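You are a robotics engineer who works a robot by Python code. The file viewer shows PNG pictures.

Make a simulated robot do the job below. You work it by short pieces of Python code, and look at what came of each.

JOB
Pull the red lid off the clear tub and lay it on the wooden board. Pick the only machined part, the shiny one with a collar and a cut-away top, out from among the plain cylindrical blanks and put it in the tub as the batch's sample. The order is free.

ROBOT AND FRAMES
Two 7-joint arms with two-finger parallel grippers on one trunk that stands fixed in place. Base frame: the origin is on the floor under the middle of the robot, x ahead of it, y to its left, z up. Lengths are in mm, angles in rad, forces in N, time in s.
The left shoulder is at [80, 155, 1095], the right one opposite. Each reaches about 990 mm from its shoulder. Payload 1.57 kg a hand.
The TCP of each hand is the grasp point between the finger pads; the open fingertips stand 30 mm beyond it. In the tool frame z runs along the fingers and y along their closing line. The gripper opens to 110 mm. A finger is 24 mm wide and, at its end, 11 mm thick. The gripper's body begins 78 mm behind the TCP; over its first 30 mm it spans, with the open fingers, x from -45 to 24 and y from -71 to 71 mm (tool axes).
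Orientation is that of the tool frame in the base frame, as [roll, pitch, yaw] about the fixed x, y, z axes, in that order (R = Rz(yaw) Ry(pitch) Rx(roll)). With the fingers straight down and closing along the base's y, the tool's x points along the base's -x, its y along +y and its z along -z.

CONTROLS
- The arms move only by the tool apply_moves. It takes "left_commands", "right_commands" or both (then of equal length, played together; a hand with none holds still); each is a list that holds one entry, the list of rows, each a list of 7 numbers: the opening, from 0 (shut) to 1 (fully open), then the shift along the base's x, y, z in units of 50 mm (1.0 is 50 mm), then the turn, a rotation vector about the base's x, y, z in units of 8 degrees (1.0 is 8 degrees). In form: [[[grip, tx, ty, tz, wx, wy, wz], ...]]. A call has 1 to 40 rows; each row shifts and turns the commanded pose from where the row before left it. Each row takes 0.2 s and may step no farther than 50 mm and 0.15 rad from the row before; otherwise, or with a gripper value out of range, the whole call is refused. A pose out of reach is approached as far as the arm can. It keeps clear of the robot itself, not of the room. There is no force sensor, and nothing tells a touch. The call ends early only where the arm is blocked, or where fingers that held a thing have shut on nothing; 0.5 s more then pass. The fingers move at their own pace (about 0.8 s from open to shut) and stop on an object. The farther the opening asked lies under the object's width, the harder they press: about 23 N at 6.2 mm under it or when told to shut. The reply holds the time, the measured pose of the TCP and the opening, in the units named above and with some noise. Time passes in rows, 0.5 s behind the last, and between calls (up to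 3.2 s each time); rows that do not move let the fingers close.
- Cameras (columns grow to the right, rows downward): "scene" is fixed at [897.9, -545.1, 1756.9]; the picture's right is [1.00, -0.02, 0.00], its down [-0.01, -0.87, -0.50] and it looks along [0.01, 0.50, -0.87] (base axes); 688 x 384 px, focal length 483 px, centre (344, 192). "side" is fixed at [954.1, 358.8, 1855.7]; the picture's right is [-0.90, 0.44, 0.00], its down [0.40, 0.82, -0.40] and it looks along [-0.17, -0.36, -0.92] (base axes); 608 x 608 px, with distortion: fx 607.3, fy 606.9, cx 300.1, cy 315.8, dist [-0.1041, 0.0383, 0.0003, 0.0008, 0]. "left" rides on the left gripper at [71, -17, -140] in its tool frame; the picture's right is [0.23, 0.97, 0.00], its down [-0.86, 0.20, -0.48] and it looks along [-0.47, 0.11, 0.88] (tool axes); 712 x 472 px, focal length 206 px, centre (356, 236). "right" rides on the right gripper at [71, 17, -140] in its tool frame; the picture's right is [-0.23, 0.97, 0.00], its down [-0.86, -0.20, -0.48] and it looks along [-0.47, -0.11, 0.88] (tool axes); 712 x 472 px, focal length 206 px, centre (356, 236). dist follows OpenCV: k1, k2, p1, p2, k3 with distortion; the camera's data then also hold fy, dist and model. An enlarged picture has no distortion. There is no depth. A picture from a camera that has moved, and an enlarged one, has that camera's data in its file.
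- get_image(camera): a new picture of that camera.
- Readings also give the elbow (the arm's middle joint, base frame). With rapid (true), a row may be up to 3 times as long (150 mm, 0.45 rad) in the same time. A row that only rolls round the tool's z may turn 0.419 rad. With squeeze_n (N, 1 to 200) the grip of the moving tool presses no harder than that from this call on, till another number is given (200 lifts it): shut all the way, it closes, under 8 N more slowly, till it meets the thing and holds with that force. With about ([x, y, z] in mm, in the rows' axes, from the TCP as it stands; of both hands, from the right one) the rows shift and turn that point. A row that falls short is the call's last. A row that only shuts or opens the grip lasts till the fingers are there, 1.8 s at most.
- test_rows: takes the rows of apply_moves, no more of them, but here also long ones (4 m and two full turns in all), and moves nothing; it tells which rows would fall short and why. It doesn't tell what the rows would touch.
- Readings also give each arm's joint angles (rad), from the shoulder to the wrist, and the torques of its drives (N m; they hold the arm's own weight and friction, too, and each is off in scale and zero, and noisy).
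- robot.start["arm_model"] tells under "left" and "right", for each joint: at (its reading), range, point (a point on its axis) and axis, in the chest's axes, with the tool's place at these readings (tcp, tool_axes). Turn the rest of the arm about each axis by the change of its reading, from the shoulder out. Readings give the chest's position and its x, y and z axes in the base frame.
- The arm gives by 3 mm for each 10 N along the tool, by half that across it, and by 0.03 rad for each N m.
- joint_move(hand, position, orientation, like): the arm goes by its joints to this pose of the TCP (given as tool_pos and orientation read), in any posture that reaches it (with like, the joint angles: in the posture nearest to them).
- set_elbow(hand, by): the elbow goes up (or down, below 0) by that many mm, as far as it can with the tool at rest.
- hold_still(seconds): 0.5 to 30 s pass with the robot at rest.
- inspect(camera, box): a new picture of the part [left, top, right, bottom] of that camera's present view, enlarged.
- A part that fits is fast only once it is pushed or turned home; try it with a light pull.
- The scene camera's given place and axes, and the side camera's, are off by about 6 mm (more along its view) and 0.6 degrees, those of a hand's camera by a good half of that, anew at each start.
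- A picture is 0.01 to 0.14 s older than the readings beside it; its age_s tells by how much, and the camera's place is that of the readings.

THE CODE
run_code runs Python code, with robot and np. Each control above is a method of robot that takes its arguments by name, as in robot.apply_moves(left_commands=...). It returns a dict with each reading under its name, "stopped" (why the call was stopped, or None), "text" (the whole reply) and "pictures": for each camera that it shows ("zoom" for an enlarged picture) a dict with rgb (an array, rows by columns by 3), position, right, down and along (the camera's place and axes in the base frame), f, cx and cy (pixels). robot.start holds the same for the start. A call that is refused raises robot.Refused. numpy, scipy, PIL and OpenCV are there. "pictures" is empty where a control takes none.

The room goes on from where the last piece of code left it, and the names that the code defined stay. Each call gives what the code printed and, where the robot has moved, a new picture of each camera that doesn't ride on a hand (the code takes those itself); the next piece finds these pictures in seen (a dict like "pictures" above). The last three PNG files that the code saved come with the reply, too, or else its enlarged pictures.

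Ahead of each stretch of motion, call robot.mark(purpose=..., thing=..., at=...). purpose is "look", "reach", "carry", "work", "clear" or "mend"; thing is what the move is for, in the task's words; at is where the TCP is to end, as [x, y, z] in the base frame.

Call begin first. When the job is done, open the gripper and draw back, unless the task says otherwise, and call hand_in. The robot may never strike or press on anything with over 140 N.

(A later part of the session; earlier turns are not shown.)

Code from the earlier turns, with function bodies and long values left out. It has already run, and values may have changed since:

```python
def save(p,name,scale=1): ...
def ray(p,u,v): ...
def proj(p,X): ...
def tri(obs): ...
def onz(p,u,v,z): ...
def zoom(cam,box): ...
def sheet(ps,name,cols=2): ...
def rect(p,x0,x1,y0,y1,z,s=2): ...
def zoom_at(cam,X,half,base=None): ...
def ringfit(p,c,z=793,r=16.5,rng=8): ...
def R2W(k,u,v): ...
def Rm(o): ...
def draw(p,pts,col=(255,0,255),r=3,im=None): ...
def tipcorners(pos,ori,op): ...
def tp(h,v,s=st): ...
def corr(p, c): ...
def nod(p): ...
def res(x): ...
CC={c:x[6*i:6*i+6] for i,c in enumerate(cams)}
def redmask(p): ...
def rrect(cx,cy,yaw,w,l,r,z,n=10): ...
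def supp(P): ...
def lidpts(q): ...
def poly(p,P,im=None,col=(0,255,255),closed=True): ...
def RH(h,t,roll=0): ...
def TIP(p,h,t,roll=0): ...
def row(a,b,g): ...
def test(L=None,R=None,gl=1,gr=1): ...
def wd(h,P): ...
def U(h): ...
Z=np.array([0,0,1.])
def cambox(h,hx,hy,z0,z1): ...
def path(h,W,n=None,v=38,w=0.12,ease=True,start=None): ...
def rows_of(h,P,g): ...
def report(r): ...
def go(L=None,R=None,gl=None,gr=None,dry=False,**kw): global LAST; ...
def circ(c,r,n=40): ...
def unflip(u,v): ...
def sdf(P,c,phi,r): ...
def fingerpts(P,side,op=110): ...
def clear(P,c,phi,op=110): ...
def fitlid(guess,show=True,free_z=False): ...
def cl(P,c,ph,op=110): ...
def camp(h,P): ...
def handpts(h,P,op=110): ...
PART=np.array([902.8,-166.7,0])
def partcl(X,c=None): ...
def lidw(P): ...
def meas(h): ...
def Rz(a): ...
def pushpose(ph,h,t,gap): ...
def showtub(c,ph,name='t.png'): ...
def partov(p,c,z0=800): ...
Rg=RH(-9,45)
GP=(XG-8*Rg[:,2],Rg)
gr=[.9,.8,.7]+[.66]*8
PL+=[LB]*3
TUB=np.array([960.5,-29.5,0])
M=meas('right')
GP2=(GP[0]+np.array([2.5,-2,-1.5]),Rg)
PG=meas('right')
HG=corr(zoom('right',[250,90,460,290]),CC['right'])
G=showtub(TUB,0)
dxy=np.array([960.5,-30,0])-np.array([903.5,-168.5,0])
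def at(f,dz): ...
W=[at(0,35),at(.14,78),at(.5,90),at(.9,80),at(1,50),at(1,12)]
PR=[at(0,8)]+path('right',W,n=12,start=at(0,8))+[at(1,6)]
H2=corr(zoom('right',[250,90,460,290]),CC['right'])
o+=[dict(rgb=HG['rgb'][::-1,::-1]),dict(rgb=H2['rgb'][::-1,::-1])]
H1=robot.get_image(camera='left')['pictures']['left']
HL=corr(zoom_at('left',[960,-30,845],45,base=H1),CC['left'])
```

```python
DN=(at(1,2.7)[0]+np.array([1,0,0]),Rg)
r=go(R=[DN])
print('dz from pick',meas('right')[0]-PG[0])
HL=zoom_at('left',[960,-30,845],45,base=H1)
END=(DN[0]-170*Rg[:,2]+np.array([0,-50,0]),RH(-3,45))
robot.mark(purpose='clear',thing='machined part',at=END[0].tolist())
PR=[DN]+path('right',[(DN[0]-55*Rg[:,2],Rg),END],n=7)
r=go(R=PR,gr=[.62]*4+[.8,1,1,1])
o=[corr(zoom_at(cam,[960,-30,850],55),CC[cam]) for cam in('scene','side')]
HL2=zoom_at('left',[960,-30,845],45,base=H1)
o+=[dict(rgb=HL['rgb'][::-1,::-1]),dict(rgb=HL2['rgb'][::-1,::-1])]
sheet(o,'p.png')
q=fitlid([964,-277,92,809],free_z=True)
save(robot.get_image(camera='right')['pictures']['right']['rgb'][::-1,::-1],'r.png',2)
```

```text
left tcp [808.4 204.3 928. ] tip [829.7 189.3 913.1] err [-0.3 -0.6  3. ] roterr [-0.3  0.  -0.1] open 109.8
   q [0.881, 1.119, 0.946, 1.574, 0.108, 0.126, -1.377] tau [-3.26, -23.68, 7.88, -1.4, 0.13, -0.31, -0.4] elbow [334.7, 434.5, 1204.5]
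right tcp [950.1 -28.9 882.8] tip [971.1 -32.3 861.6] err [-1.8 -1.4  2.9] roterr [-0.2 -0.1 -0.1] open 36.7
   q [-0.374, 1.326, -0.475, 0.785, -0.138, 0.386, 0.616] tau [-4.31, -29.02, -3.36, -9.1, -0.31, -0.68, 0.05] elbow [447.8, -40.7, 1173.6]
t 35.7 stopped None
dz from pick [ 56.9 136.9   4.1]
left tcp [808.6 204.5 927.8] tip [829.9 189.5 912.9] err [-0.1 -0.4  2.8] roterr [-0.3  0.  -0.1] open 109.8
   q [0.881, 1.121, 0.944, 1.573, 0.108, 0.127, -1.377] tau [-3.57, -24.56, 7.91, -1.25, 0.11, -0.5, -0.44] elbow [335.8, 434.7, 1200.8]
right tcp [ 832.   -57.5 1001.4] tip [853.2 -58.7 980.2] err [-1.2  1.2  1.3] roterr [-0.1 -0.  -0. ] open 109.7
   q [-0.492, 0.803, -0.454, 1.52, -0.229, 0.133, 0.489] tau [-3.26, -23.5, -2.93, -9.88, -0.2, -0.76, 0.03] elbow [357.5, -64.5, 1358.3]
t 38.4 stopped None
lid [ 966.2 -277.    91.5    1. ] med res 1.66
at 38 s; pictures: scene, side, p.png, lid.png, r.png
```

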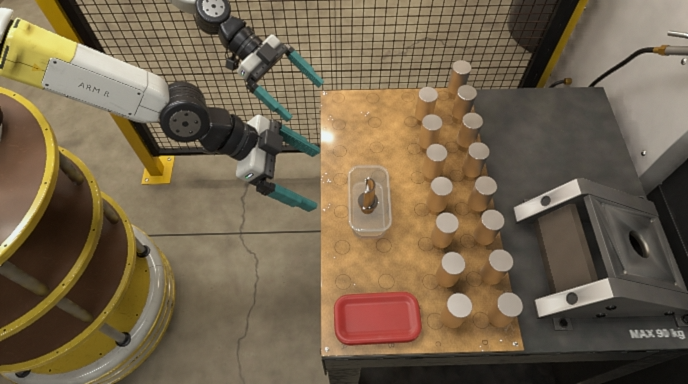

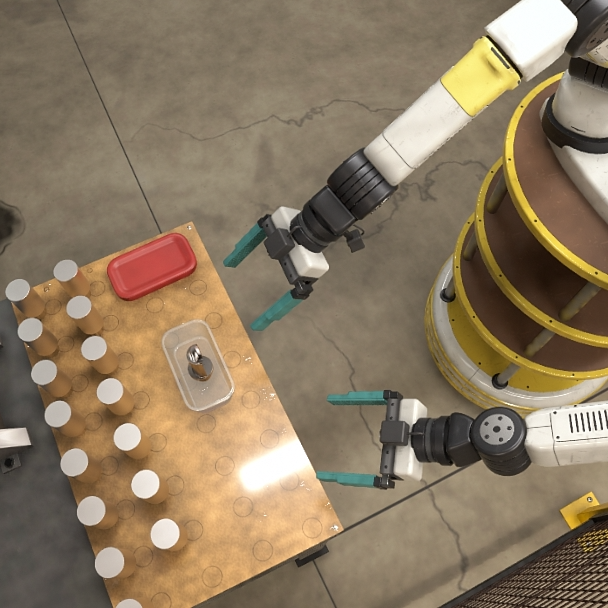

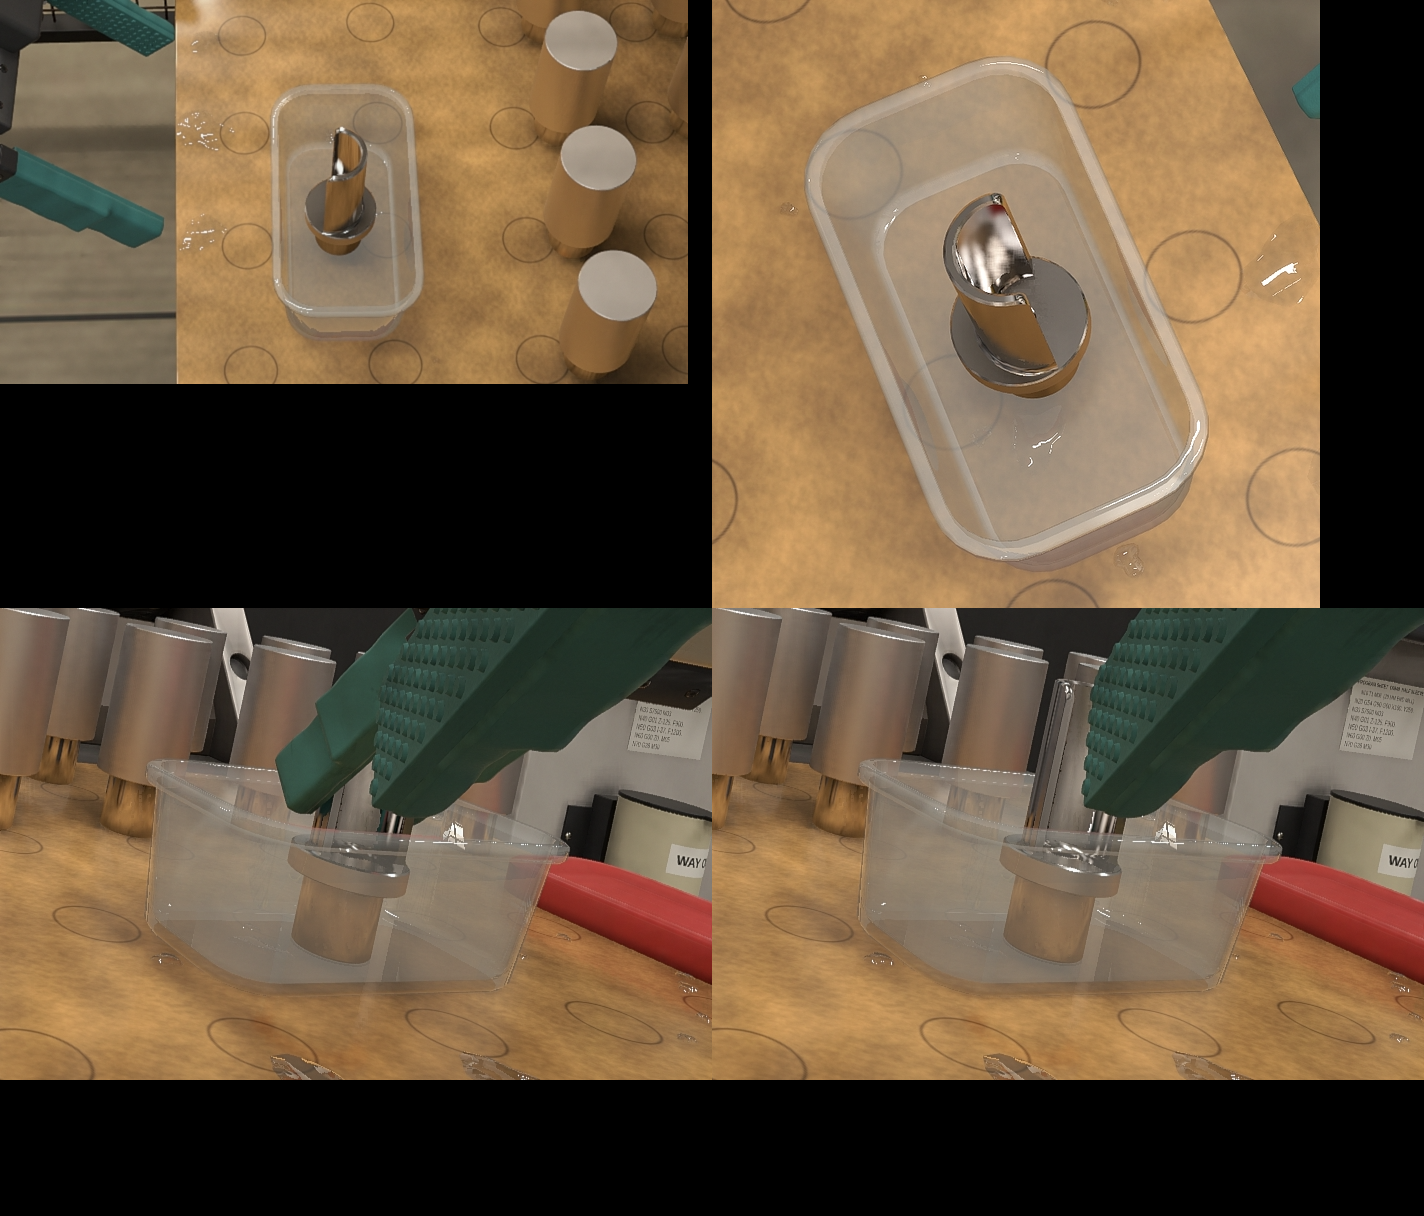

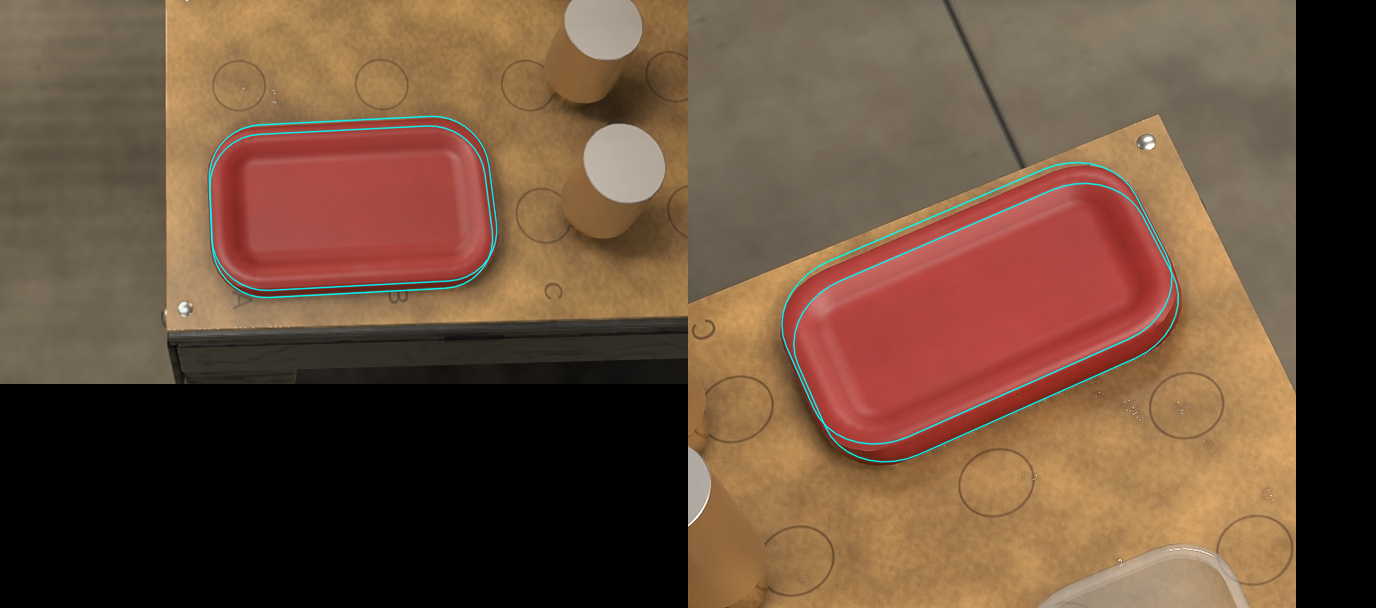

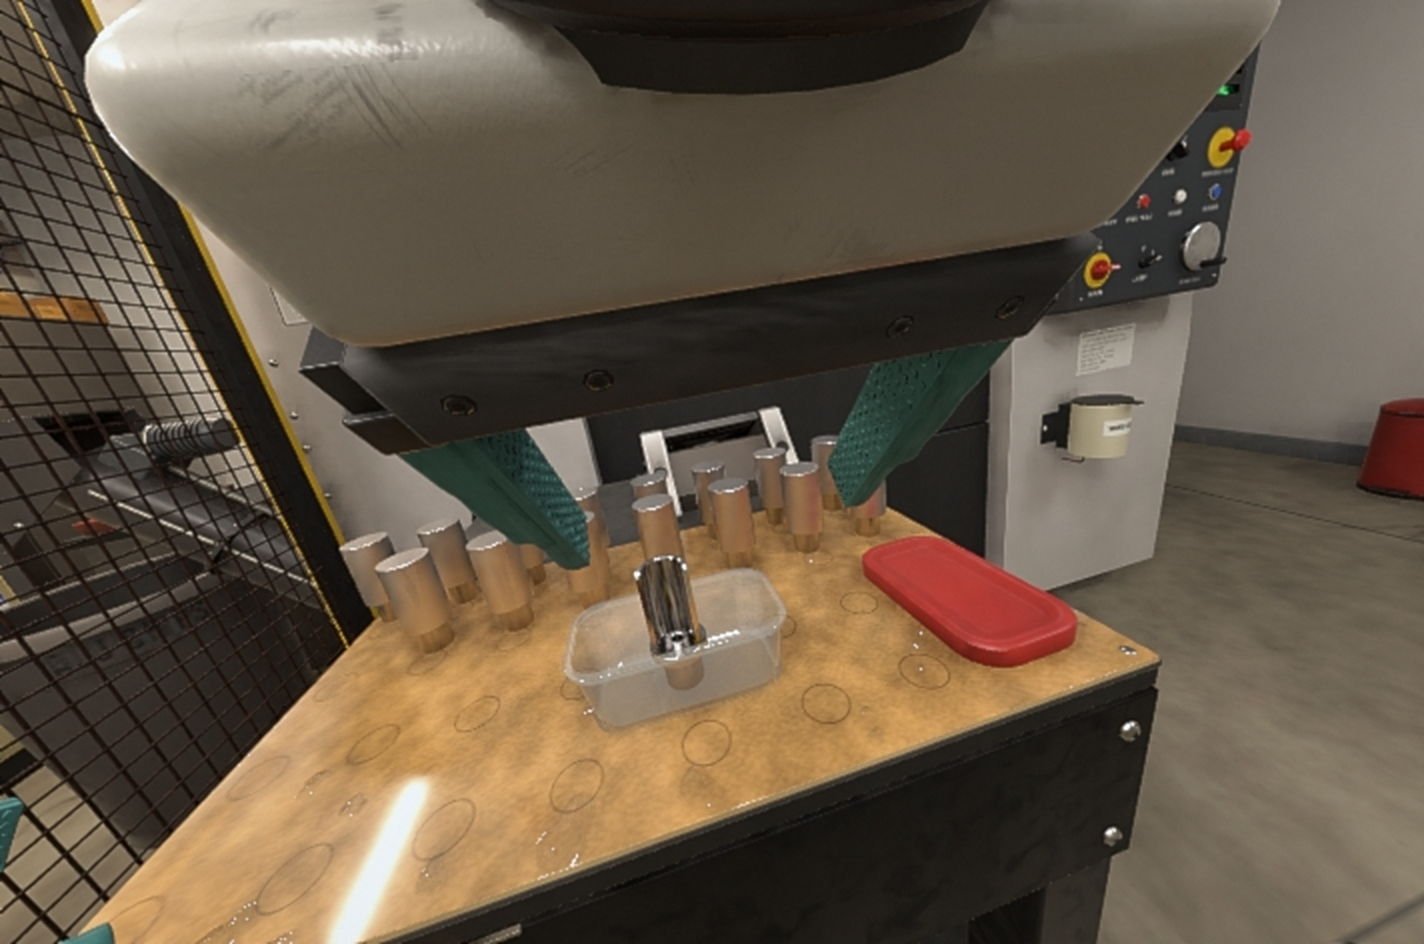

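Request:
hand_in()

```text
Handed in.
```

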